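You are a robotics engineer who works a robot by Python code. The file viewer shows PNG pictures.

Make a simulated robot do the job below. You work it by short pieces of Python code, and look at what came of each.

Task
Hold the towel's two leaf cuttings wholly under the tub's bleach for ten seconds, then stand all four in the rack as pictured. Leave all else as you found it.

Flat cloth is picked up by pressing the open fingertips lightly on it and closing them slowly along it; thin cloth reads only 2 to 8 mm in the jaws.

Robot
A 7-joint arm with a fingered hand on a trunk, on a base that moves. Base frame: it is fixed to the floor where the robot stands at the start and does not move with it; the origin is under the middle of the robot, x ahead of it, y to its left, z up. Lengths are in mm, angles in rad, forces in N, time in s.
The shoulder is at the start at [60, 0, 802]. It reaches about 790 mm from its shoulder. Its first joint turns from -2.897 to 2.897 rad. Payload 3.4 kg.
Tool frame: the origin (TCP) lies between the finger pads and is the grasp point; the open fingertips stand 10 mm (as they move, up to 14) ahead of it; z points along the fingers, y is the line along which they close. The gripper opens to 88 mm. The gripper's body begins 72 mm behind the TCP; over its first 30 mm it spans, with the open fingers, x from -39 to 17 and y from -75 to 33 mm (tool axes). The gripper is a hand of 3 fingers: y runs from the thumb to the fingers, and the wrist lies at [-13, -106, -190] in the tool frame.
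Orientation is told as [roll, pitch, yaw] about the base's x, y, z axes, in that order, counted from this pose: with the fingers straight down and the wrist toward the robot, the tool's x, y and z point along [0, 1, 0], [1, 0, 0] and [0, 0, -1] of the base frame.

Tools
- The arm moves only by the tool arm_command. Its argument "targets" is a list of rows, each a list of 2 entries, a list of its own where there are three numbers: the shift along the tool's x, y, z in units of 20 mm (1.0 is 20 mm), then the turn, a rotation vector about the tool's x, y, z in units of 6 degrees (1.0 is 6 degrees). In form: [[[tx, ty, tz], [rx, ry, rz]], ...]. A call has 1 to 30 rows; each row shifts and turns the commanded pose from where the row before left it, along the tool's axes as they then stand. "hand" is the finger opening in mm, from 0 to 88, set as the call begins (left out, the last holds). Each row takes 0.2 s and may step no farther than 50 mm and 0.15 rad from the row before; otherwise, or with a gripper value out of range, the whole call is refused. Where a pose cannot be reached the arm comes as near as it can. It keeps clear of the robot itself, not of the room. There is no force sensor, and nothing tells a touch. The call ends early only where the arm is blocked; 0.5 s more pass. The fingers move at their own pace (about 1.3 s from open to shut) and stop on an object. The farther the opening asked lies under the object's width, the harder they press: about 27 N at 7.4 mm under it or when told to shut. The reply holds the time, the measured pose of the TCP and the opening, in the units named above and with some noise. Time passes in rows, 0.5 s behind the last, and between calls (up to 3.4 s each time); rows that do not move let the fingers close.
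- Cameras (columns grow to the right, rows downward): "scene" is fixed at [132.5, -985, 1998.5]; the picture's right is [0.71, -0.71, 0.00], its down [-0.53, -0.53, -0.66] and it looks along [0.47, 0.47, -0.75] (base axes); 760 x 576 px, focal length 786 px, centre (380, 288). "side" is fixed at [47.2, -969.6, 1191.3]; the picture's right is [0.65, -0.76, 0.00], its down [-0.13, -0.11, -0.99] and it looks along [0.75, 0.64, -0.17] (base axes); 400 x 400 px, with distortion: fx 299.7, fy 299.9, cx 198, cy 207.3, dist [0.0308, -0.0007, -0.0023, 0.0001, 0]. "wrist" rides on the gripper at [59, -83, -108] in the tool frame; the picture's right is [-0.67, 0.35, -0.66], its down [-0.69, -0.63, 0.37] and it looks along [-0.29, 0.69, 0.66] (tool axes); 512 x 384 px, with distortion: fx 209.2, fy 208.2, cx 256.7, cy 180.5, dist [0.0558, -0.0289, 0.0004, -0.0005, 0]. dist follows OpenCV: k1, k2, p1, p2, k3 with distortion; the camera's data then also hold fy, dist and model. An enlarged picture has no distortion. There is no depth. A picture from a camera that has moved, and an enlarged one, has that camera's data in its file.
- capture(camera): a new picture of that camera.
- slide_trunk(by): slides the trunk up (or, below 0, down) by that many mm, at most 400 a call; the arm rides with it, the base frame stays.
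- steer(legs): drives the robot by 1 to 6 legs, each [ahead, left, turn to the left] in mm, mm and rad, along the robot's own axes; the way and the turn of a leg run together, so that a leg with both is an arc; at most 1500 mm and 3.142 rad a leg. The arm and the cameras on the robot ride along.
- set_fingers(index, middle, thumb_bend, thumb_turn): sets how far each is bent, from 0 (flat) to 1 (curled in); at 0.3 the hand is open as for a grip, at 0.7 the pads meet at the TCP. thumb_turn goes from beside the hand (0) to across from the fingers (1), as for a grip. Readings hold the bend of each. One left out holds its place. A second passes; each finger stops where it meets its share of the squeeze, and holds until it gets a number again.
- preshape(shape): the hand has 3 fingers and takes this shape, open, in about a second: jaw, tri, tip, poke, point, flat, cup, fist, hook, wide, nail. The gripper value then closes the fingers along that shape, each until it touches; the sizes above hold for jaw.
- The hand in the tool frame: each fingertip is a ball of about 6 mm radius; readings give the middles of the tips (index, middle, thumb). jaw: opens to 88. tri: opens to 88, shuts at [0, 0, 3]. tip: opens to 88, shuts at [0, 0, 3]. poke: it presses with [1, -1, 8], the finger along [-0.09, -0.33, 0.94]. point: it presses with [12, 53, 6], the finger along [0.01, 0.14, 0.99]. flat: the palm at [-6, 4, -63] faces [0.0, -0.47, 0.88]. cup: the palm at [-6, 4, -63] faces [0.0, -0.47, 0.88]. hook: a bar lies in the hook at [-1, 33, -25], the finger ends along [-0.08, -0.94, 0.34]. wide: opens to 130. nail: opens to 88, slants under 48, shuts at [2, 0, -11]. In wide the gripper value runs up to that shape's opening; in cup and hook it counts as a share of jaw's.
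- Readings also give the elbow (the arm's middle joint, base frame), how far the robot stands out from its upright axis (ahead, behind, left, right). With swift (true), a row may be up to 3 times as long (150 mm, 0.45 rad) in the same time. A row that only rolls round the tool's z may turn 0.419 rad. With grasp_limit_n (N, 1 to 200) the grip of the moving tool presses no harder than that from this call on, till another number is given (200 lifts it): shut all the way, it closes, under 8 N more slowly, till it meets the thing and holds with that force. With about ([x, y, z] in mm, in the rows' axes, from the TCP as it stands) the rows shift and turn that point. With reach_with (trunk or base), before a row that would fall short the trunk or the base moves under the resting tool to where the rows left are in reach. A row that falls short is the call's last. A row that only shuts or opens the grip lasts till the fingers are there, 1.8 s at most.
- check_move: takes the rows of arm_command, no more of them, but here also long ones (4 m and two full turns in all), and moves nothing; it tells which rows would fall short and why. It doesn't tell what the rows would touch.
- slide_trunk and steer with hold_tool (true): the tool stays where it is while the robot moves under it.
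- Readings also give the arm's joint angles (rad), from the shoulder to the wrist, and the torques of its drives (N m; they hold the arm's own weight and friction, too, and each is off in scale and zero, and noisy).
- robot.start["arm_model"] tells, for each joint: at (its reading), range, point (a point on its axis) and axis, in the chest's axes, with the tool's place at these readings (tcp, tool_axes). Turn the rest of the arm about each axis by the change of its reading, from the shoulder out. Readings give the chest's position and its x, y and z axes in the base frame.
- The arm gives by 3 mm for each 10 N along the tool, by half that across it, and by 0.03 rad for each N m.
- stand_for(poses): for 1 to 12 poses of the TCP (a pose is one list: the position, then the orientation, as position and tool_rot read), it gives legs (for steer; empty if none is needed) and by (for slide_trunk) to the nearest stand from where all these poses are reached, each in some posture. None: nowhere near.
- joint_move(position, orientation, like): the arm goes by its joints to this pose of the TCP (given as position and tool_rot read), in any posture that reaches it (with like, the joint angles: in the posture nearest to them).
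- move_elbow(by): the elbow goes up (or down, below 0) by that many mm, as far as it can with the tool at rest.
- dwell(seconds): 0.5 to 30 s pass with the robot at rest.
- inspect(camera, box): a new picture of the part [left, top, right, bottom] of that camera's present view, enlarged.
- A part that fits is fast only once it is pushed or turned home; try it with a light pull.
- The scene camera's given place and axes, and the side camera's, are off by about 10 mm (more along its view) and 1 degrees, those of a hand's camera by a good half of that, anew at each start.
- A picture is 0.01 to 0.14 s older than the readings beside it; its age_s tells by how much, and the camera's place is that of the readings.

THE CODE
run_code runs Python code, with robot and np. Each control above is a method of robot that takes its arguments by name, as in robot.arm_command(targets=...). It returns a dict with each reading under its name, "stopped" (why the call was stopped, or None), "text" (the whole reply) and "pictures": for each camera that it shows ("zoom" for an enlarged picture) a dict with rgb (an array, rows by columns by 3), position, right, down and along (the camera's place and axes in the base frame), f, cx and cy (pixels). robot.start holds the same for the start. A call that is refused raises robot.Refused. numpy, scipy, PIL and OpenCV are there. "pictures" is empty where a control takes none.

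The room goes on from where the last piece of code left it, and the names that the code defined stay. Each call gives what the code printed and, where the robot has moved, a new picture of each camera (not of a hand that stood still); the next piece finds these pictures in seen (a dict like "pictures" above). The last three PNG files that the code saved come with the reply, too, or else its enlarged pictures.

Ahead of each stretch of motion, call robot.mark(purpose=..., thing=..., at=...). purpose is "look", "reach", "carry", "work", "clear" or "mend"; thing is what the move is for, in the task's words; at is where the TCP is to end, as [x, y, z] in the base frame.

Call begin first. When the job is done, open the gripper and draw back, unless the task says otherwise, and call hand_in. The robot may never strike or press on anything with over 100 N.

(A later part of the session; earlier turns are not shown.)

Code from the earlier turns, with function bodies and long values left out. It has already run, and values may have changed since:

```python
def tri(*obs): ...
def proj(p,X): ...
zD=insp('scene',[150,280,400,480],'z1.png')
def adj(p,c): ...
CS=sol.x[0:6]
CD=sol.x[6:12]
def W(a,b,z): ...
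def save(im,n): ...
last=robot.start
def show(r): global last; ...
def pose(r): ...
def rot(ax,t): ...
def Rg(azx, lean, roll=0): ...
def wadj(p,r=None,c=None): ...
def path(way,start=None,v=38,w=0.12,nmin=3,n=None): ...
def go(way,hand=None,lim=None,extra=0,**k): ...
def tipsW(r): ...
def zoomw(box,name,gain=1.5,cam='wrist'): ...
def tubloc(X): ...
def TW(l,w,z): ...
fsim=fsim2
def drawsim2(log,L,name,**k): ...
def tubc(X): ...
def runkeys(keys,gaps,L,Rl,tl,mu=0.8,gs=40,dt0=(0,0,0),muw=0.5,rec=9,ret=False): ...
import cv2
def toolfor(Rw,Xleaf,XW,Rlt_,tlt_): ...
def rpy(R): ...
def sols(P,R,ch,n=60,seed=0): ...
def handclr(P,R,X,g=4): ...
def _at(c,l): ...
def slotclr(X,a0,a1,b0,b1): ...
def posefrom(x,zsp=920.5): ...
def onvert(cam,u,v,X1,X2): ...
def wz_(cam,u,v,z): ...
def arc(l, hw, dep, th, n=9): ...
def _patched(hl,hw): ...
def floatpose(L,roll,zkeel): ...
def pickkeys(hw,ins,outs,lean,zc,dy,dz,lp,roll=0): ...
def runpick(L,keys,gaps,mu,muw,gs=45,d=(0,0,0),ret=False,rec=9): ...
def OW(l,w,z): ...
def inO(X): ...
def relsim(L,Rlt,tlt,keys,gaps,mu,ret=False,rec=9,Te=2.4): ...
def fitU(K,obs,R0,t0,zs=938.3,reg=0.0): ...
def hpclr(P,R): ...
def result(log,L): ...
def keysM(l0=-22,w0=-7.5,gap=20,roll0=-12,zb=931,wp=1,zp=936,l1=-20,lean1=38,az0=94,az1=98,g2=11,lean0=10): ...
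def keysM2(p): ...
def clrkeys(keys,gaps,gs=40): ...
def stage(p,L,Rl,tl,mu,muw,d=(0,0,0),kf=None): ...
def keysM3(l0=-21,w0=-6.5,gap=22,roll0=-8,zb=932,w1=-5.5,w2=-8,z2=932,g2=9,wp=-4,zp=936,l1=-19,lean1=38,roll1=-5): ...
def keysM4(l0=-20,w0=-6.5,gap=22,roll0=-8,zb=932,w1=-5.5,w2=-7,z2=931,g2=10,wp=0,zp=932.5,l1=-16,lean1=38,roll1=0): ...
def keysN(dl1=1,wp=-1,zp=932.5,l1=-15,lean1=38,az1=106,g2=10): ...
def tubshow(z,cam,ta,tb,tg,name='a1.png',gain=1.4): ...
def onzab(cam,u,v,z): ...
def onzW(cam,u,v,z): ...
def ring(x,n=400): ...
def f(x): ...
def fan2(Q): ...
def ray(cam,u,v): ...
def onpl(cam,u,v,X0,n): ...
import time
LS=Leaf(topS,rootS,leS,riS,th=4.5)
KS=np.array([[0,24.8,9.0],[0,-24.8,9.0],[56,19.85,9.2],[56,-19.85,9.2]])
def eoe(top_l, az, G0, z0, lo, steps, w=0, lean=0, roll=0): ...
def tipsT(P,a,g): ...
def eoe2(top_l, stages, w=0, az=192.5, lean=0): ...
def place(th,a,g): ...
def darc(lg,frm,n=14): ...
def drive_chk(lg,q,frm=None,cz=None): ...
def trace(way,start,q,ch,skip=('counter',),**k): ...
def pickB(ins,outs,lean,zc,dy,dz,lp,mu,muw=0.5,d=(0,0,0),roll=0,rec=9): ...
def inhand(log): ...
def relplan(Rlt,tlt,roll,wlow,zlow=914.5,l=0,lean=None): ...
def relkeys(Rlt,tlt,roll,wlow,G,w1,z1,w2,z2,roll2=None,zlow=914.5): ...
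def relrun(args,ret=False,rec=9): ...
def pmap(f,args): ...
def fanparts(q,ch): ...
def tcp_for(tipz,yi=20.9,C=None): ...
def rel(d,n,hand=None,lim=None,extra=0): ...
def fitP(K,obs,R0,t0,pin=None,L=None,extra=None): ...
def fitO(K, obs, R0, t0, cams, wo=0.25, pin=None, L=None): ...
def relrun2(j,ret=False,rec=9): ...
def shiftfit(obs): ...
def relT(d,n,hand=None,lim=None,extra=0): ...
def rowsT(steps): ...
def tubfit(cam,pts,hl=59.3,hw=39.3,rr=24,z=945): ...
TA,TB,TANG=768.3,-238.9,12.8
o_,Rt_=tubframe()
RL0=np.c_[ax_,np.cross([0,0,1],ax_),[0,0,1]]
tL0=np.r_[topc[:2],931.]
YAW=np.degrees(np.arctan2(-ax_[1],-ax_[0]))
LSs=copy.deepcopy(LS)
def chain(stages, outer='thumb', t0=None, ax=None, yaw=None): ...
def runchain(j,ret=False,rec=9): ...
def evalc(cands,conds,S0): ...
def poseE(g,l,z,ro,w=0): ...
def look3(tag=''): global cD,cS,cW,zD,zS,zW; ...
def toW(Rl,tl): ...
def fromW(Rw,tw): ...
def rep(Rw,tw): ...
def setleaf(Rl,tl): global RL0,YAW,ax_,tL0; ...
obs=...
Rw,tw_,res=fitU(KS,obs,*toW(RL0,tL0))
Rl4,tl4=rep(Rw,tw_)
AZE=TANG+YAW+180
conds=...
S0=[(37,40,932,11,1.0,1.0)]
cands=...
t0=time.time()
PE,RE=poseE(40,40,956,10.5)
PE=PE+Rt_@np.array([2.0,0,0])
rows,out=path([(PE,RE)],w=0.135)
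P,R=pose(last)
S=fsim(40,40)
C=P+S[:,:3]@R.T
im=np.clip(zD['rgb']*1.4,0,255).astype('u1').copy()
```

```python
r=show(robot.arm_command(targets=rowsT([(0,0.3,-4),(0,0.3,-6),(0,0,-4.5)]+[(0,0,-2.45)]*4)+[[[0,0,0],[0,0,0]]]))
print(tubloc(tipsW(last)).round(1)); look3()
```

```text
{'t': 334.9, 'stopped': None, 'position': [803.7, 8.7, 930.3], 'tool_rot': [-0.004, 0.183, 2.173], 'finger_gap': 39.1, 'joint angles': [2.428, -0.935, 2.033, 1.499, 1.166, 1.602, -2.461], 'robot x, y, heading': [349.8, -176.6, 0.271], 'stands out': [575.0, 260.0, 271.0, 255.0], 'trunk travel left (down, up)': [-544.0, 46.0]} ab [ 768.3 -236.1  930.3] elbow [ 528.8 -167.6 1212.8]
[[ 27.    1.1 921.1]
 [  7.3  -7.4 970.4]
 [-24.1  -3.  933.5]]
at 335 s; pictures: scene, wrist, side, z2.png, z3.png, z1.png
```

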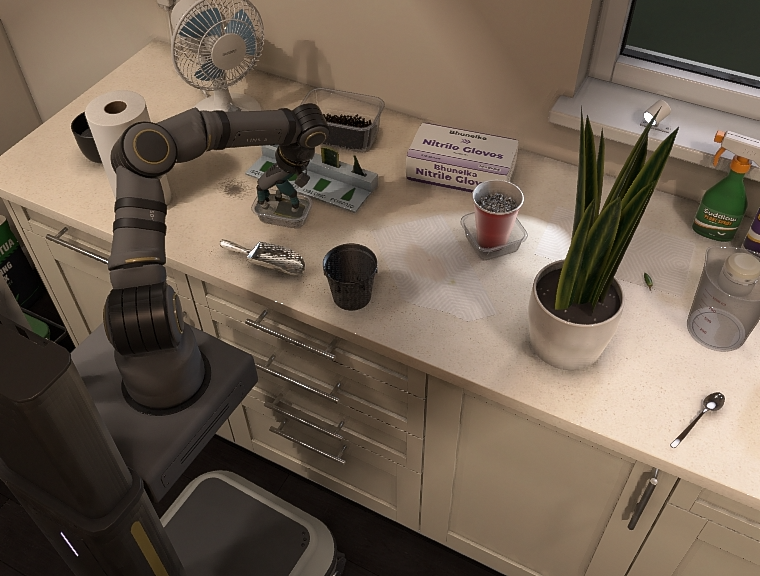

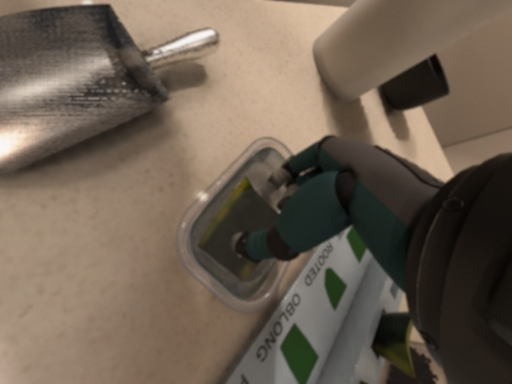

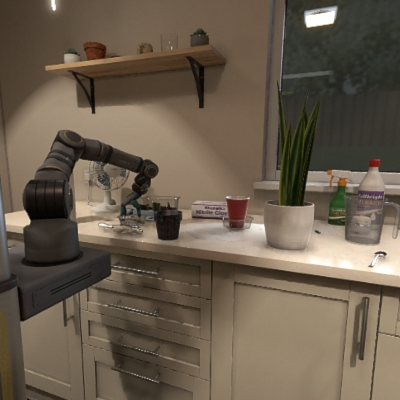

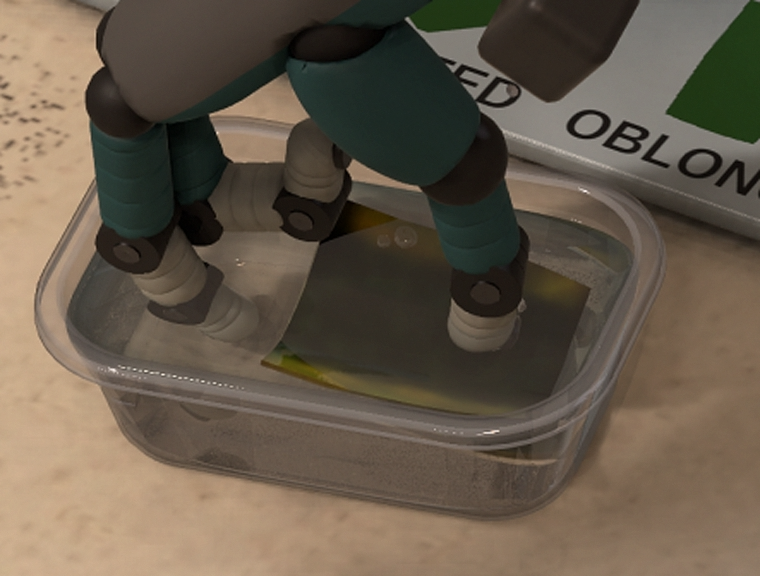

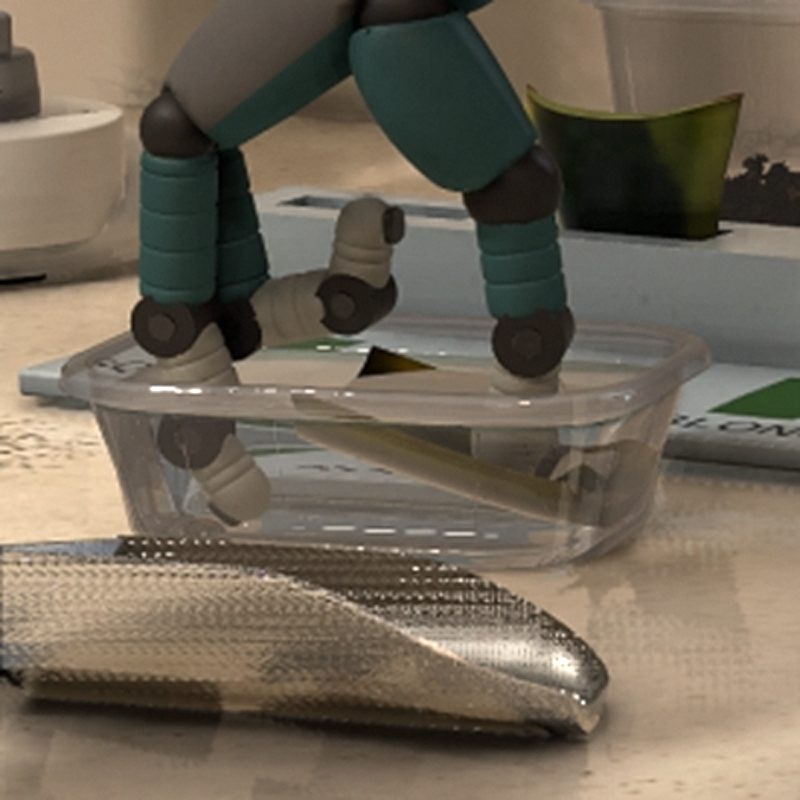

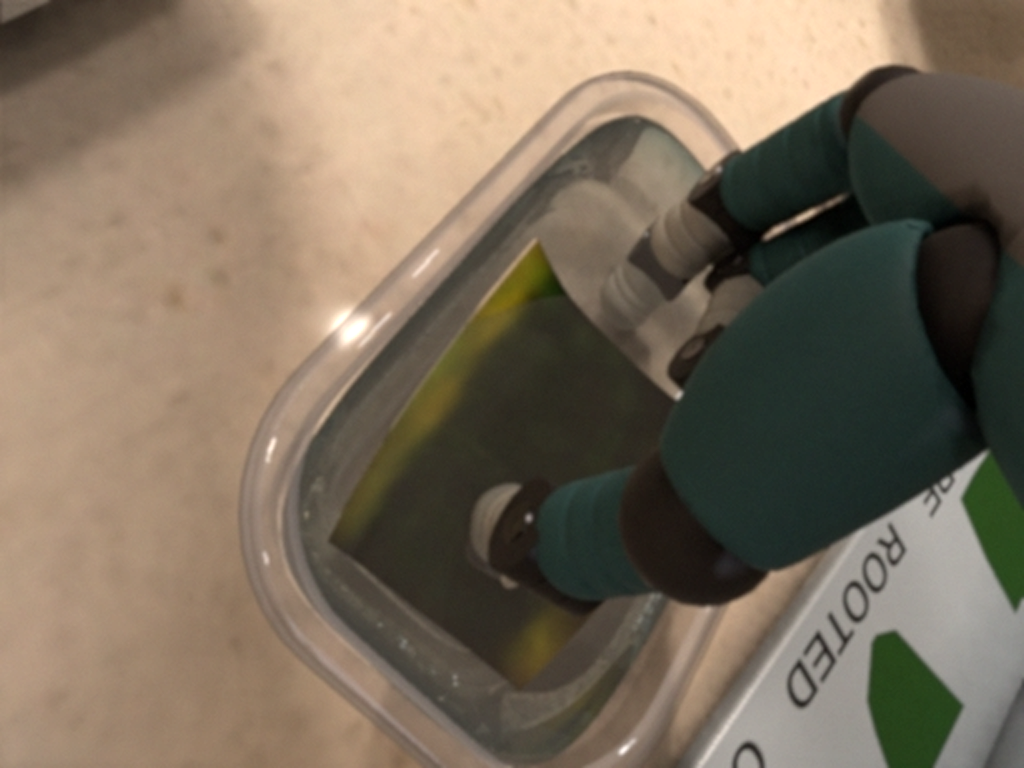

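```python
OFFT=np.array([-0.2,1.0,-0.2])
obs=[(1,cS,261,362,1),(2,cS,588,289,1),(0,cD,372,346,1),(1,cD,291,395,.7),(1,cW,539,239,.7),(3,cW,328,541,.7),(2,cW,522,689,.7)]
Rw,tw_,res=fitU(KS,obs,*toW(rot(RL0[:,1],np.radians(18))@RL0,tL0+[0,0,4])); print(res); Rl5,tl5=rep(Rw,tw_)
print('keel top',tl5.round(1),'keel root',(Rl5@[56,0,0]+tl5).round(1))
def stageP(g,thumb,ro):
    a=(AZE,0,ro); th_,in_=tipsT(np.zeros(3),a,max(g,4.5)); return np.array(thumb,float)-th_,a
def chain2(start,stages):
    g,th,ro=start; P,a=stageP(g,th,ro); keys=[(0,P,a),(0.3,P,a)]; gaps=[(0,g)]; t=0.3
    for g,th,ro,dur,rest in stages:
        gaps.append((t+0.1,g)); P,a=stageP(g,th,ro); keys+=[(t+0.2,keys[-1][1],keys[-1][2]),(t+0.2+dur,P,a),(t+0.2+dur+rest,P,a)]; t+=0.2+dur+rest
    return keys,gaps
def run2(j,ret=False,rec=9):
    start,stg,L,mu,muw,d,gs,Rl,tl=j; keys,gaps=chain2(start,stg); keys=[(t_,P_+(d if i>1 else 0),a_) for i,(t_,P_,a_) in enumerate(keys)]
    return runkeys(keys,gaps,L,Rl,tl,mu=mu,muw=muw,gs=gs,ret=ret,rec=rec)
def eval2(start,cands,conds,Rl,tl):
    jobs=[(start,c,L,mu,muw,np.array(d),gs,Rl,tl) for c in cands.values() for L,mu,muw,d,gs in conds]; res=pmap(run2,jobs); k=0
    for nm in cands:
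        print(nm,[ (('Y' if r_[0] else 'N'),r_[1],r_[4],r_[5]) for r_ in res[k:k+len(conds)]]); k+=len(conds)
start=(40.5,(-24.3,-2,933.3),12.5)
conds=[(LS,0.35,0.3,(0,0,0),45),(LS,0.6,0.5,(1.5,1,1.2),65),(LS,1.0,0.5,(0,0,0),45),(LSs,0.5,0.4,(-1.5,-1,-1.2),65)]
cands={'k':[(22,(-19,-1.5,934),20,0.5,0.4),(11,(-16,-1.2,941),20,0.4,0.4),(-6,(-15,-1,947),10,0.4,0.2),(-6,(-15,-1,985),4,0.5,0.0)],
       'l':[(20,(-18,-1.5,934),20,0.5,0.4),(-6,(-14,-1,943),14,0.4,0.3),(-6,(-14,-1,985),4,0.5,0.0)],
       'm':[(19,(-19,-1.5,934),14,0.5,0.4),(-6,(-15,-1,944),10,0.4,0.3),(-6,(-14,-1,985),4,0.5,0.0)],
       'n':[(20,(-21,-1.5,934),18,0.5,0.4),(11,(-19,-1.2,941),16,0.4,0.4),(-6,(-18,-1,947),10,0.4,0.2),(-6,(-18,-1,985),4,0.5,0.0)]}
t0=time.time(); eval2(start,cands,conds,Rl5,tl5); print(time.time()-t0)
log=run2((start,cands['k'],LS,0.5,0.4,np.zeros(3),50,Rl5,tl5),True,0.22); drawsim2(log,LS,'a1.png',ax=(0,2),s=2.0)
```

```text
[-0.2 -0.1 -0.2  0.2 -0.5 -0.2 -0.3  0.3  0.1  0.1 -0.   0.1  0.2  0.1  0.1  0.1  0.3  0.1  0.1  0.   0.  -0.   0.   0. ]
corners [[13.2, -23.5, 943.8], [9.2, 25.9, 944.1], [-40.3, -22.9, 926.6], [-43.6, 16.7, 926.8]] n [-0.3 -0.   0.9] l [-0.9 -0.1 -0.3]
tips tub [[26.8, 2.1, 920.9], [-24.3, -2.0, 933.3]] leaf [[-7.7, 0.5, -17.7], [37.2, 0.3, 10.0]]
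keel top [ 14.    1.5 935.4] keel root [-39.1  -2.8 917.9]
k [('Y', [23.5, 0.4], 0.23, 2.7), ('Y', [14.1, 0.2], 0.39, 2.7), ('Y', [13.8, 0.5], 1.19, 2.7), ('Y', [24.3, 1.8], 0.35, 1.9)]
l [('Y', [23.9, 1.1], 0.2, 2.7), ('Y', [13.3, 0.3], 0.36, 2.7), ('Y', [12.6, 0.5], 0.5, 2.7), ('Y', [24.4, 2.1], 0.36, 2.3)]
m [('Y', [18.0, 0.6], 0.41, 2.7), ('Y', [13.8, 0.4], 0.48, 2.7), ('Y', [12.0, 0.6], 0.71, 2.7), ('Y', [24.4, 2.3], 0.48, 2.3)]
n [('Y', [23.9, 1.2], 0.23, 2.7), ('Y', [15.1, -0.0], 0.61, 2.7), ('Y', [14.6, 0.4], 1.46, 2.7), ('Y', [24.4, 2.2], 0.37, 2.3)]
77.07573413848877
at 335 s; pictures: a1.png
```

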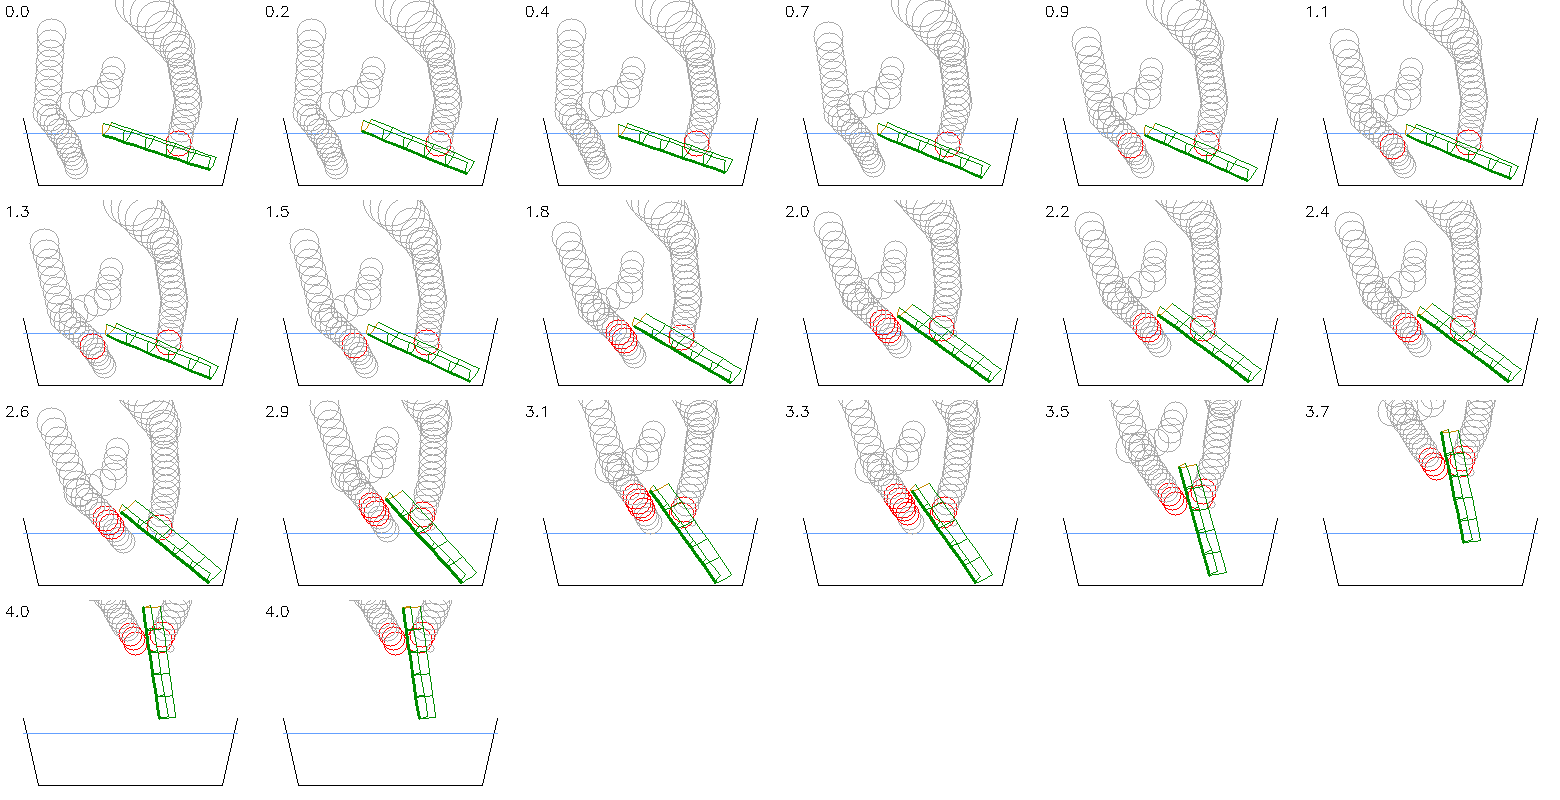

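```python
def tcp_thumb(th_tub,ro,tool_th):
    R_=Rg(AZE,0,ro); return TW(*(np.array(th_tub)-OFFT))-R_@np.array(tool_th),R_
P2,R2=tcp_thumb((-19.5,-1.6,934.3),18,(-0.3,-16.7,2.6)); print(tubloc(P2[None]),tubloc(pose(last)[0][None]),tubloc((P2+R2@[0.3,16,3.8])[None]))
r=go([(P2,R2)],hand=20,n=3,extra=1); print(tubloc(tipsW(last)).round(1)); look3()
```

```text
[[ -2.7  -1.1 931.8]] [[  2.8  -0.6 930.3]] [[ 11.3   0.3 923.3]]
{'t': 336.4, 'stopped': None, 'position': [807.4, 4.7, 931.9], 'tool_rot': [0.003, 0.315, 2.176], 'finger_gap': 20.5, 'joint angles': [2.34, -0.941, 1.972, 1.522, 1.11, 1.529, -2.424], 'robot x, y, heading': [349.8, -176.6, 0.271], 'stands out': [567.0, 260.0, 271.0, 255.0], 'trunk travel left (down, up)': [-544.0, 46.0]} ab [ 770.6 -241.   931.9] elbow [ 519.6 -150.9 1215.3]
miss [0.7 0.3 0.1] [-0.1  0.1 -0.1] tips [[0.6, 12.9, 2.9], [-7.2, -3.3, -40.1], [0.1, -16.2, 2.0]] [0.64, 0.93, 0.6, 1.0]
[[  8.7  -0.4 925.1]
 [  7.2  -8.4 971. ]
 [-18.5  -2.8 935. ]]
at 337 s; pictures: scene, wrist, side, z2.png, z3.png, z1.png
```

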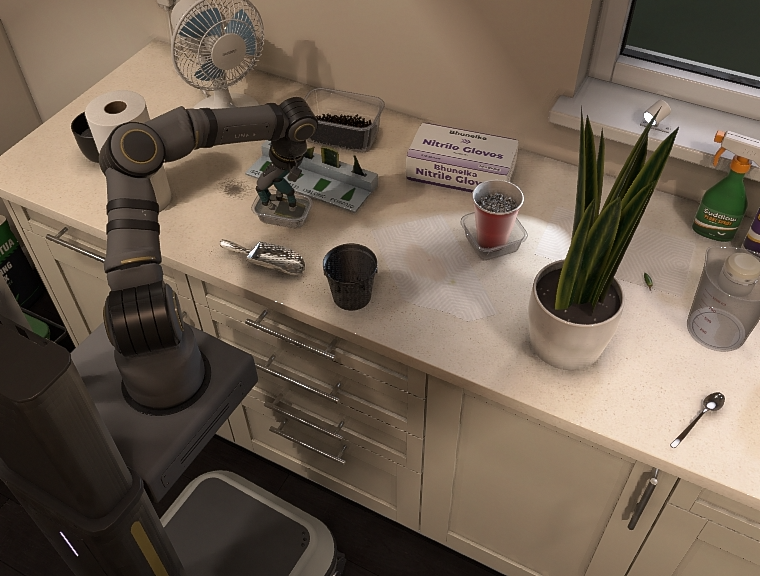

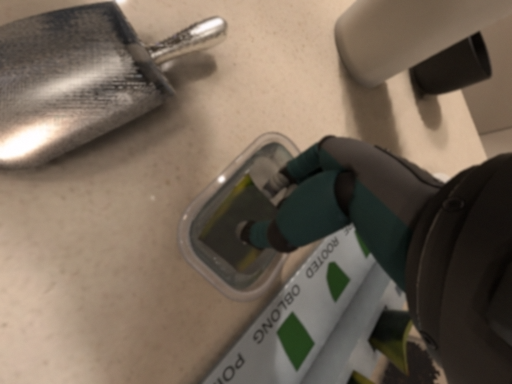

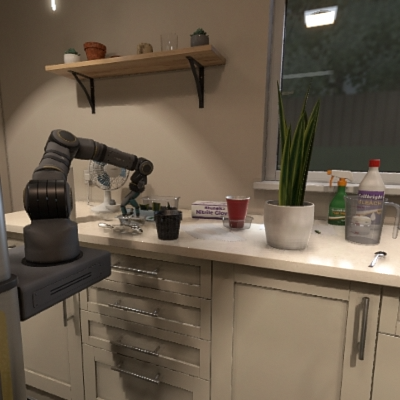

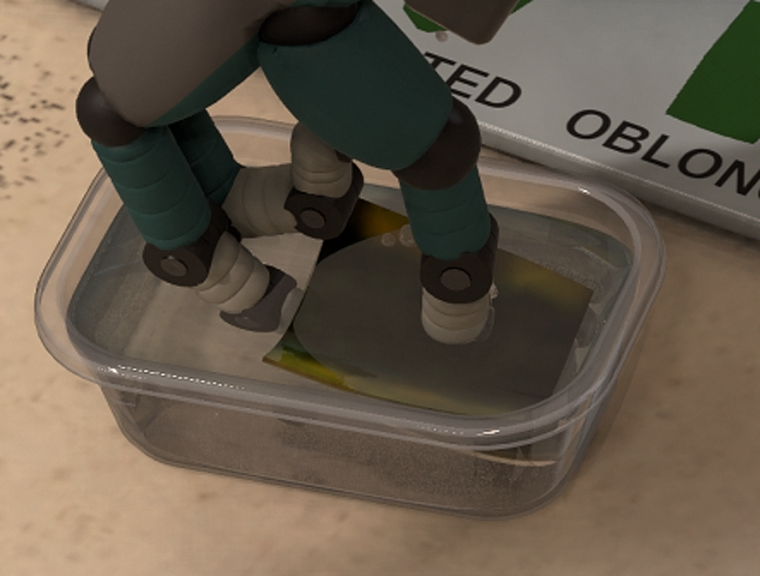

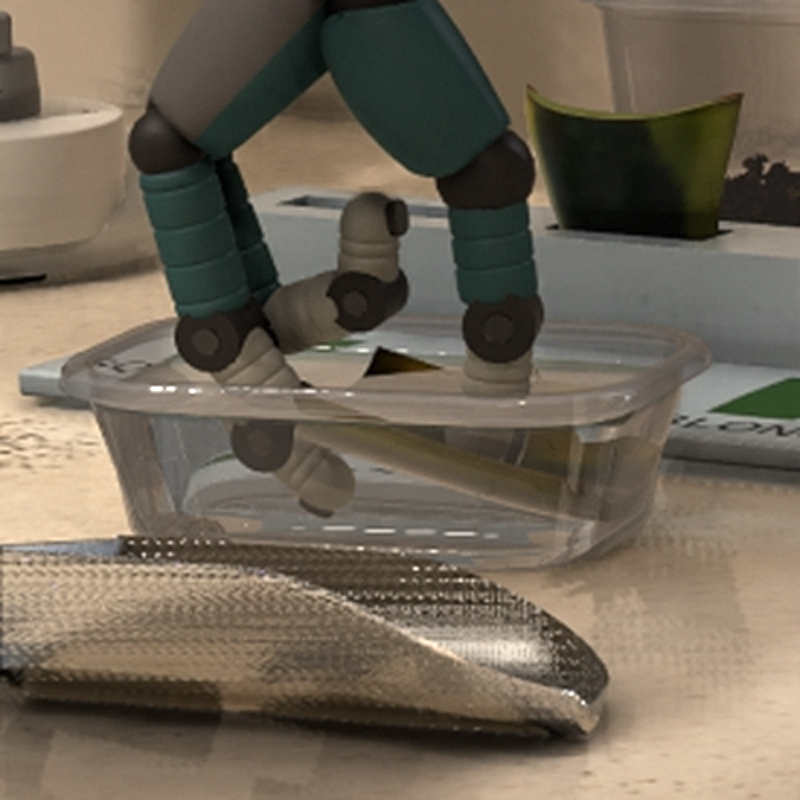

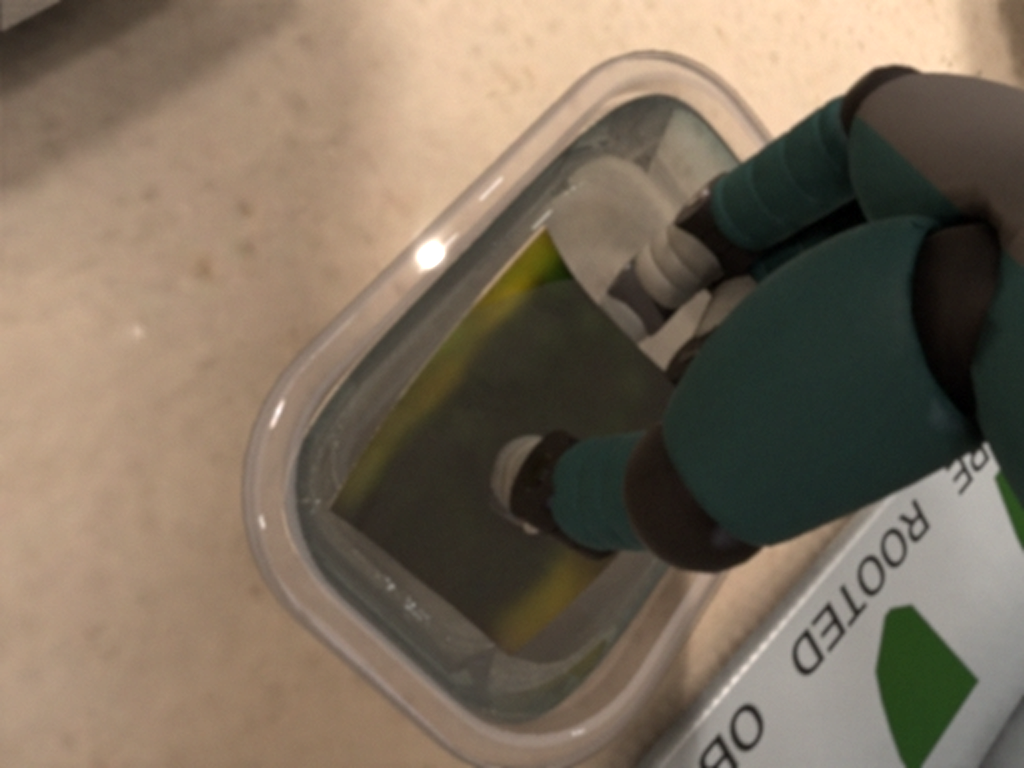

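```python
obs=[(1,cS,262,360,1),(2,cS,592,291,1),(0,cD,378,346,1),(1,cW,547,229,.7),(3,cW,330,511,.7),(2,cW,509,653,.7)]
Rw,tw_,res=fitU(KS,obs,Rw,tw_); print(res); Rl6,tl6=rep(Rw,tw_)
print('keel top',tl6.round(1),'keel root',(Rl6@[56,0,0]+tl6).round(1))
start=(18,(-18.7,-1.8,934.8),20)
conds=[(LS,0.35,0.3,(0,0,0),45),(LS,0.6,0.5,(1.5,1,1.2),65),(LS,1.0,0.5,(0,0,0),30),(LSs,0.5,0.4,(-1.5,-1,-1.2),65)]
cands={'l':[(-6,(-14,-1,943),14,0.4,0.3),(-6,(-14,-1,985),4,0.5,0.0)],
       'l2':[(-6,(-13,-1,946),18,0.4,0.3),(-6,(-13,-1,985),4,0.5,0.0)],
       'k':[(10,(-16,-1.2,941),20,0.4,0.4),(-6,(-14,-1,947),14,0.4,0.2),(-6,(-14,-1,985),4,0.5,0.0)],
       'k2':[(10,(-15,-1.2,940),20,0.4,0.4),(-6,(-12,-1,944),16,0.4,0.2),(-6,(-12,-1,985),4,0.5,0.0)]}
t0=time.time(); eval2(start,cands,conds,Rl6,tl6); print(time.time()-t0)
log=run2((start,cands['l'],LS,0.5,0.4,np.zeros(3),50,Rl6,tl6),True,0.12); drawsim2(log,LS,'a1.png',ax=(0,2),s=2.0)
```

```text
[ 0.2 -0.2 -0.1  0.3 -0.6 -0.2 -0.3  0.3  0.1 -0.2  0.3  0.2 -0.2  0.3  0.   0.2  0.2  0.1 -0.   0.  -0. ]
corners [[12.2, -23.9, 943.7], [8.6, 25.6, 944.6], [-41.4, -22.5, 926.7], [-44.3, 17.1, 927.4]] n [-0.3 -0.   0.9] l [-0.9 -0.1 -0.3]
tips tub [[8.5, 0.6, 924.9], [-18.7, -1.8, 934.8]] leaf [[7.7, 0.4, -8.7], [30.7, 0.7, 9.2]]
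keel top [ 13.1   1.2 935.6] keel root [-40.   -2.4 918.3]
l [('Y', [24.5, 2.0], 1.17, 5.3), ('Y', [24.6, 1.9], 1.79, 5.3), ('Y', [24.5, 1.8], 1.72, 5.3), ('Y', [24.8, 1.8], 1.52, 4.9)]
l2 [('Y', [24.1, 2.0], 1.17, 5.3), ('Y', [24.4, 1.9], 1.79, 5.3), ('Y', [23.7, 1.7], 1.72, 5.3), ('Y', [24.6, 1.8], 1.52, 4.9)]
k [('Y', [24.2, 1.1], 1.17, 5.3), ('Y', [22.7, 0.5], 1.79, 5.3), ('Y', [23.8, 0.9], 1.72, 5.3), ('Y', [24.6, 1.6], 1.52, 4.9)]
k2 [('Y', [24.5, 2.0], 1.17, 5.3), ('Y', [23.9, 1.0], 1.79, 5.3), ('Y', [24.7, 1.7], 1.72, 5.3), ('Y', [24.7, 1.7], 1.52, 4.9)]
61.14984631538391
at 337 s; pictures: a1.png
```

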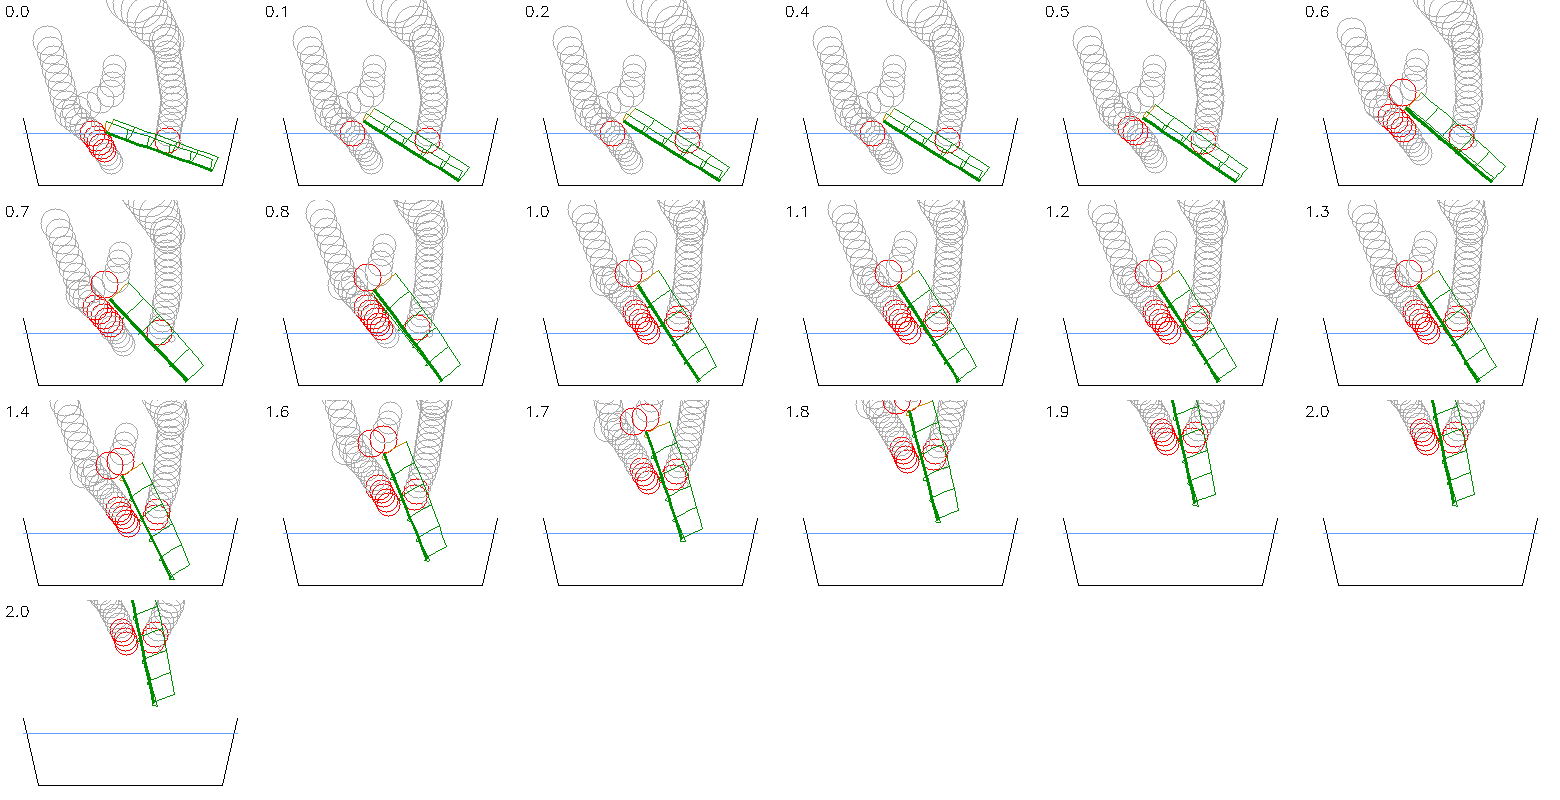

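```python
P3,R3=tcp_thumb((-17.0,-1.6,942.8),18,(0.0,-12.0,2.6)); print(tubloc(P3[None]),tubloc(pose(last)[0][None]),tubloc((P3+R3@[0.6,11.7,3.6])[None]))
d=Rt_.T@(P3-pose(last)[0]); print(d)
r=show(robot.arm_command(targets=rowsT([d*0.55,d*0.45,d*0]),hand=12)); print(last['fingertips'],tubloc(tipsW(last)).round(1)); look3()
```

```text
[[ -4.6  -1.7 941.8]] [[ -2.6  -1.8 931.9]] [[  5.3  -0.4 934.7]]
[-2.1  0.1  9.9]
{'t': 337.9, 'stopped': None, 'position': [807.1, 1.6, 941.5], 'tool_rot': [0.003, 0.315, 2.176], 'finger_gap': 12.7, 'joint angles': [2.344, -0.927, 1.96, 1.511, 1.098, 1.548, -2.419], 'robot x, y, heading': [349.8, -176.6, 0.271], 'stands out': [568.0, 260.0, 271.0, 255.0], 'trunk travel left (down, up)': [-544.0, 46.0]} ab [ 769.4 -243.9  941.5] elbow [ 518.1 -152.7 1218.5]
[[0.0, 12.3, 3.3], [-6.4, -2.2, -38.5], [0.7, -11.4, 2.5]] [[  5.6   0.8 934.6]
 [  5.2  -5.7 978.8]
 [-16.7  -0.1 942.7]]
at 338 s; pictures: scene, wrist, side, z2.png, z3.png, z1.png
```

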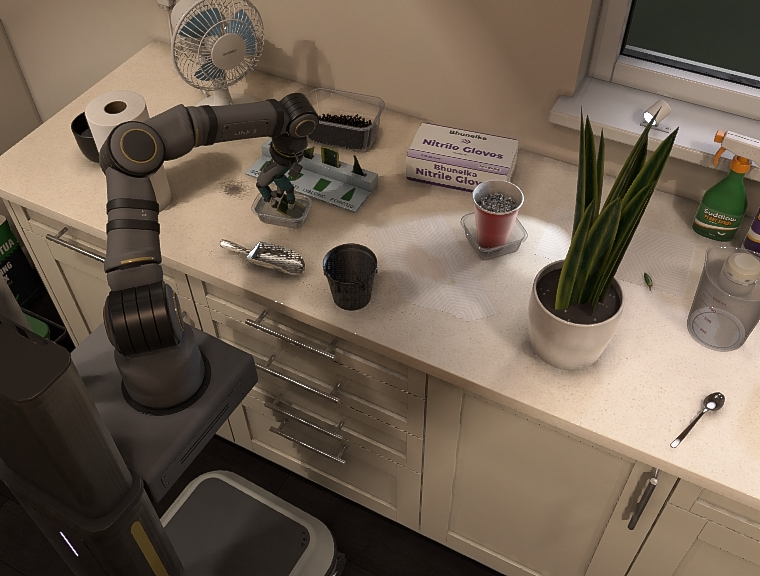

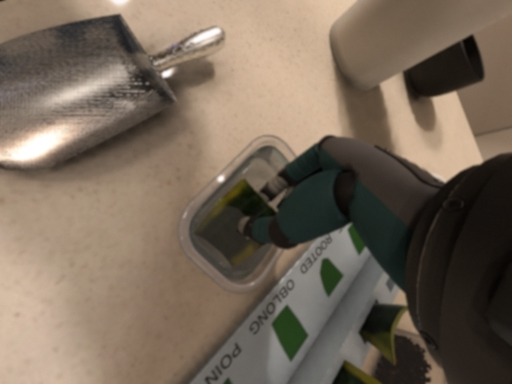

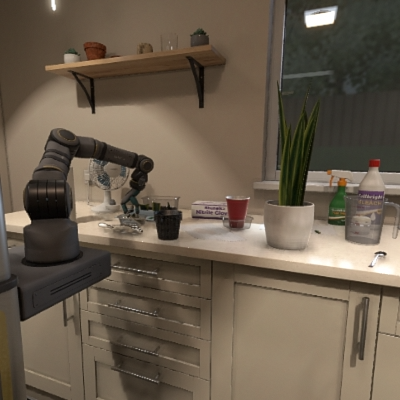

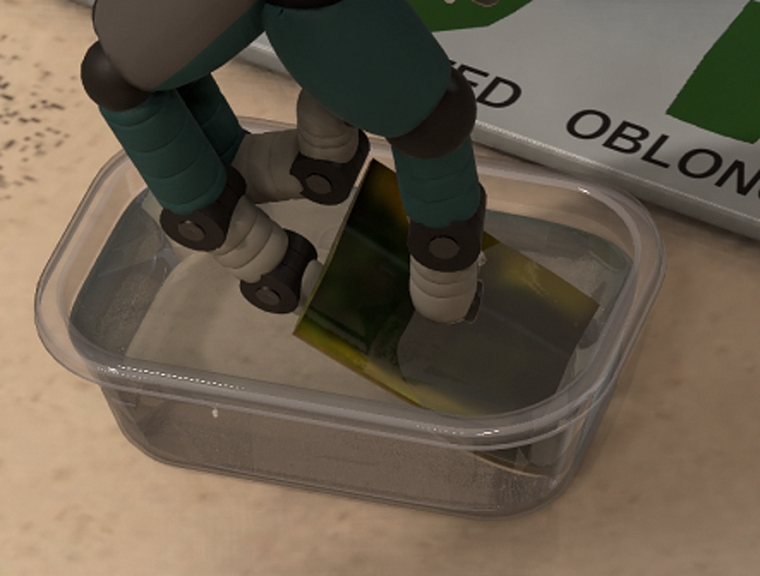

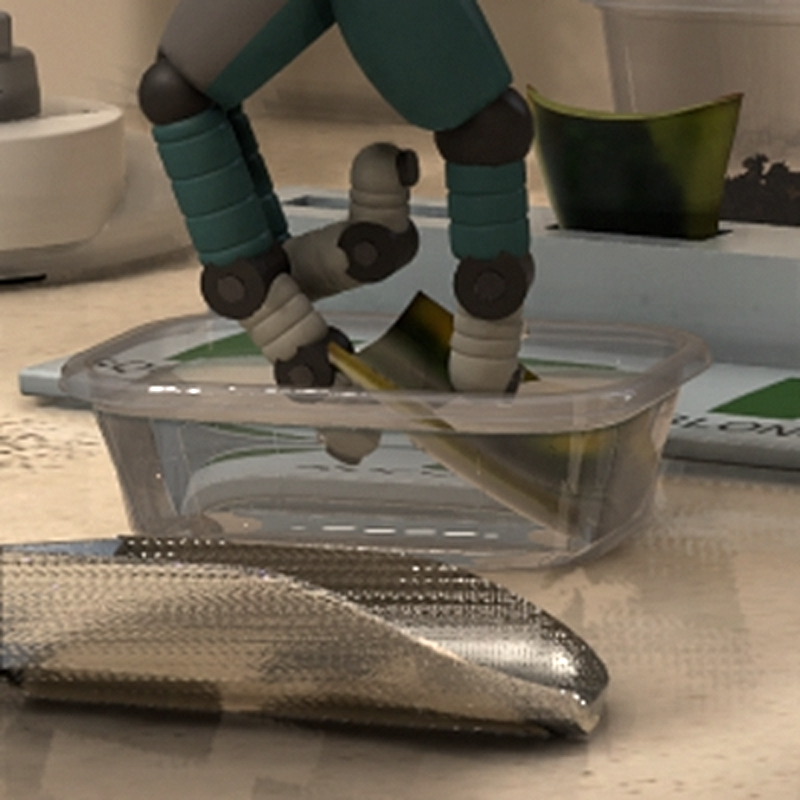

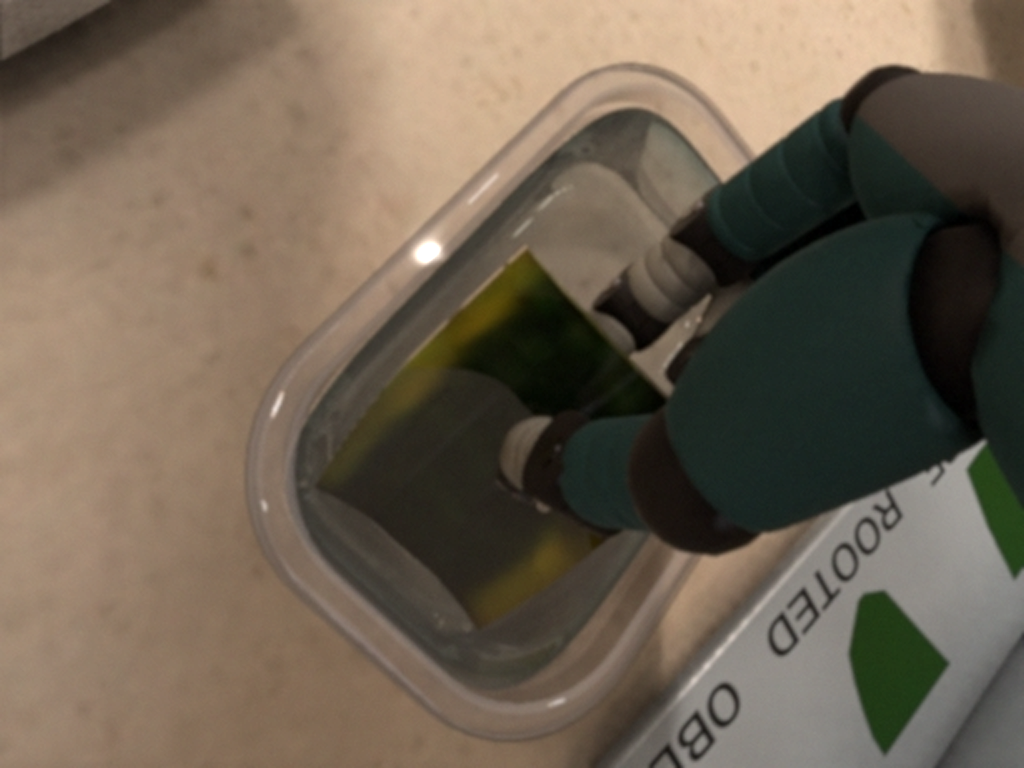

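```python
obs=[(1,cS,293,333,1),(0,cS,372,157,1),(2,cS,600,307,1),(0,cD,420,291,1),(1,cD,331,344,1),(1,cW,526,247,.7),(3,cW,317,486,.7),(2,cW,475,628,.7)]
Rw,tw_,res=fitU(KS,obs,rot(Rw[:,1],np.radians(15))@Rw,tw_+[0,0,8]); print(res); Rl7,tl7=rep(Rw,tw_)
print('keel top',tl7.round(1),'keel root',(Rl7@[56,0,0]+tl7).round(1))
start=(13.5,(-17.4,0.5,943.2),20)
conds=[(LS,0.35,0.3,(0,0,0),45),(LS,0.6,0.5,(1.5,1,1.2),65),(LS,1.0,0.5,(0,0,0),30),(LSs,0.5,0.4,(-1.5,-1,-1.2),65)]
cands={'p':[(-6,(-14,0,944),18,0.4,0.3),(-6,(-14,0,985),4,0.5,0.0)],
       'q':[(-6,(-16,0,943),18,0.4,0.3),(-6,(-14,0,985),4,0.5,0.0)],
       'r':[(-6,(-14,0,942),14,0.4,0.3),(-6,(-14,0,985),4,0.5,0.0)],
       's':[(-6,(-17,0,947),18,0.4,0.3),(-6,(-14,0,985),4,0.5,0.0)]}
t0=time.time(); eval2(start,cands,conds,Rl7,tl7); print(time.time()-t0)
log=run2((start,cands['p'],LS,0.5,0.4,np.zeros(3),50,Rl7,tl7),True,0.12); drawsim2(log,LS,'a1.png',ax=(0,2),s=2.0)
```

```text
[ 0.2  0.   0.2  0.  -0.2 -0.2 -0.1  0.1 -0.  -0.1  0.1  0.2 -0.2  0.1 -0.2  0.2 -0.  -0.  -0.3 -0.4 -0.1  0.3  0.2  0.1  0.  -0.  -0. ]
corners [[3.0, -24.0, 955.2], [1.4, 25.5, 953.7], [-42.3, -21.5, 922.0], [-43.6, 18.1, 920.8]] n [-0.6  0.   0.8] l [-0.8 -0.  -0.6]
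tips tub [[5.4, 1.8, 934.4], [-16.9, 0.9, 942.5]] leaf [[9.3, -1.6, -9.1], [22.4, -1.1, 10.7]]
keel top [  7.5   0.7 947.2] keel root [-37.5  -1.7 914. ]
p [('Y', [12.6, -3.1], 0.23, 15.2), ('Y', [12.3, -2.1], 0.32, 15.2), ('Y', [13.9, -1.6], 0.33, 15.2), ('Y', [14.7, -3.1], 0.31, 14.9)]
q [('Y', [13.5, -3.1], 0.8, 15.2), ('Y', [13.0, -2.1], 0.61, 15.2), ('Y', [14.5, -1.6], 0.93, 15.2), ('Y', [15.3, -3.1], 1.0, 14.9)]
r [('Y', [13.2, -3.1], 0.76, 15.2), ('Y', [12.8, -2.2], 0.52, 15.2), ('Y', [14.4, -1.6], 0.4, 15.2), ('Y', [14.8, -3.2], 1.24, 14.9)]
s [('Y', [13.0, -3.1], 0.25, 15.2), ('Y', [11.9, -2.1], 0.27, 15.2), ('Y', [14.3, -1.6], 0.29, 15.2), ('Y', [15.1, -3.1], 0.31, 14.9)]
35.72334384918213
at 338 s; pictures: a1.png
```

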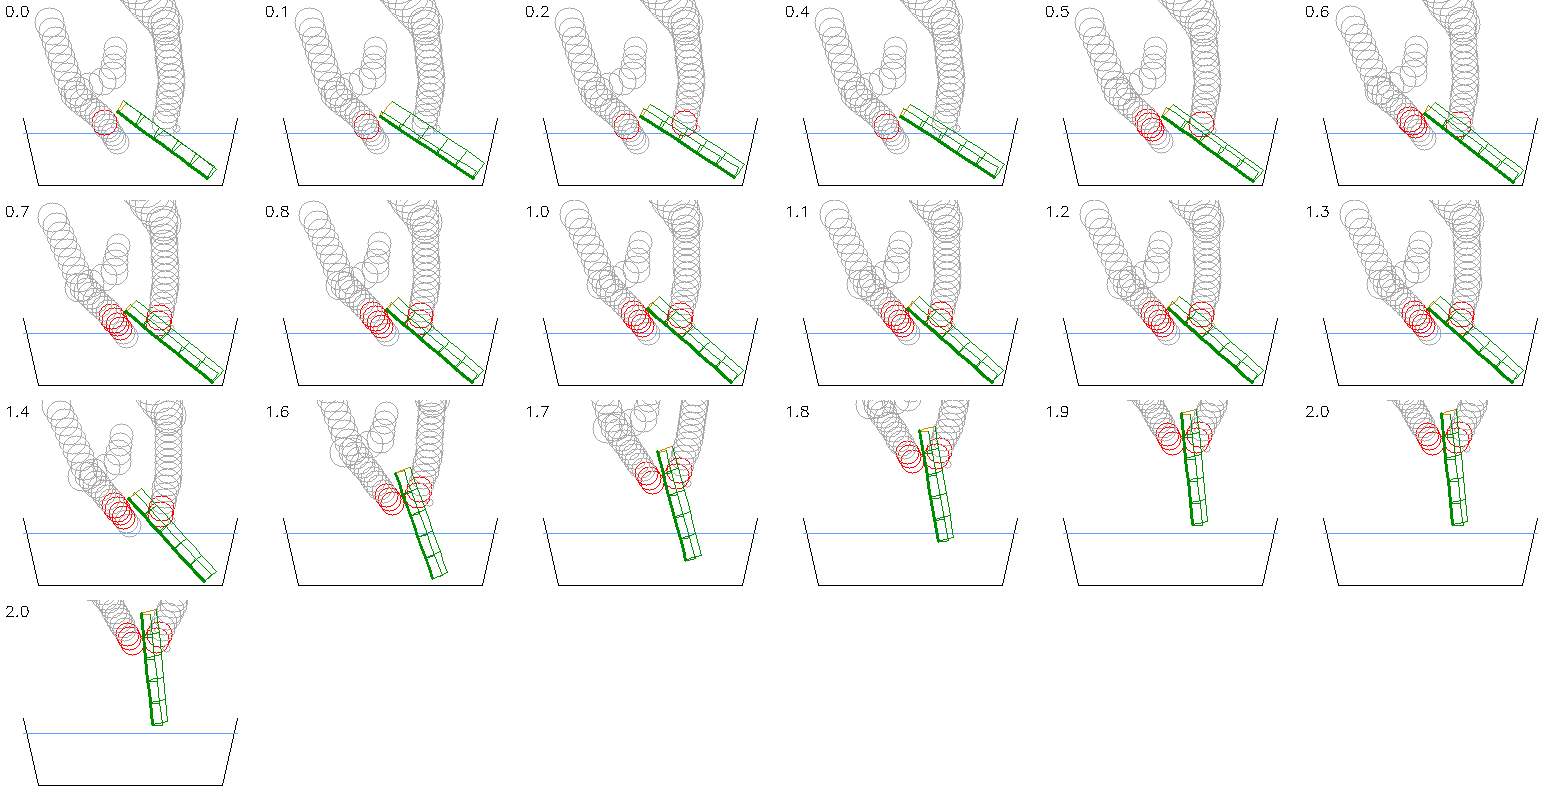

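```python
P,R=pose(last); Pt=tubloc(P[None])[0]
pre=rowsT([(0,-0.3,0.4),(0,-0.3,0.6),(0,0,0.8),(0,0,1.2),(0,0,2.5)])
P1=P+Rt_@np.array([0,-0.6,5.5])
rows,out=path([(P1+Rt_@np.array([-2,0,16]),Rg(AZE,0,14)),(P1+Rt_@np.array([-2,0,50]),Rg(AZE,0,2))],start=(P1,R),n=9)
robot.mark(purpose='carry',thing='square leaf cutting to its slot in the rack',at=[float(x) for x in W(927,-128.6,960)])
r=show(robot.arm_command(targets=pre+rows,hand=0,grasp_limit_n=3)); print(last['fingertips'],last['bend'],tubloc(tipsW(last)).round(1))
zS=zoomw([248,160,318,230],'z2.png',1.4,cam='scene'); cS=adj(zS,CS)
zD=zoomw([112,192,152,232],'z3.png',1.5,cam='side'); cD=adj(zD,CD)
zW=zoomw([150,120,330,300],'z1.png',1.5); cW=wadj(zW)
```

```text
{'t': 341.3, 'stopped': None, 'position': [810.9, 0.2, 996.8], 'tool_rot': [0.0, 0.036, 2.183], 'finger_gap': 3.8, 'joint angles': [2.571, -0.871, 2.051, 1.339, 1.169, 1.834, -2.402], 'robot x, y, heading': [349.8, -176.6, 0.271], 'stands out': [589.0, 260.0, 271.0, 255.0], 'trunk travel left (down, up)': [-544.0, 46.0]} ab [ 772.6 -246.3  996.8] elbow [ 534.1 -197.6 1225.3]
[[0.7, 6.2, 3.1], [-7.1, -2.7, -44.3], [-0.4, -8.5, 1.7]] [0.7, 0.97, 0.68, 1.0] [[  -2.2   -1.3  993.5]
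 [  -8.7   -9.7 1041.2]
 [ -16.7   -3.6  995.4]]
at 341 s; pictures: scene, wrist, side, z2.png, z3.png, z1.png
```

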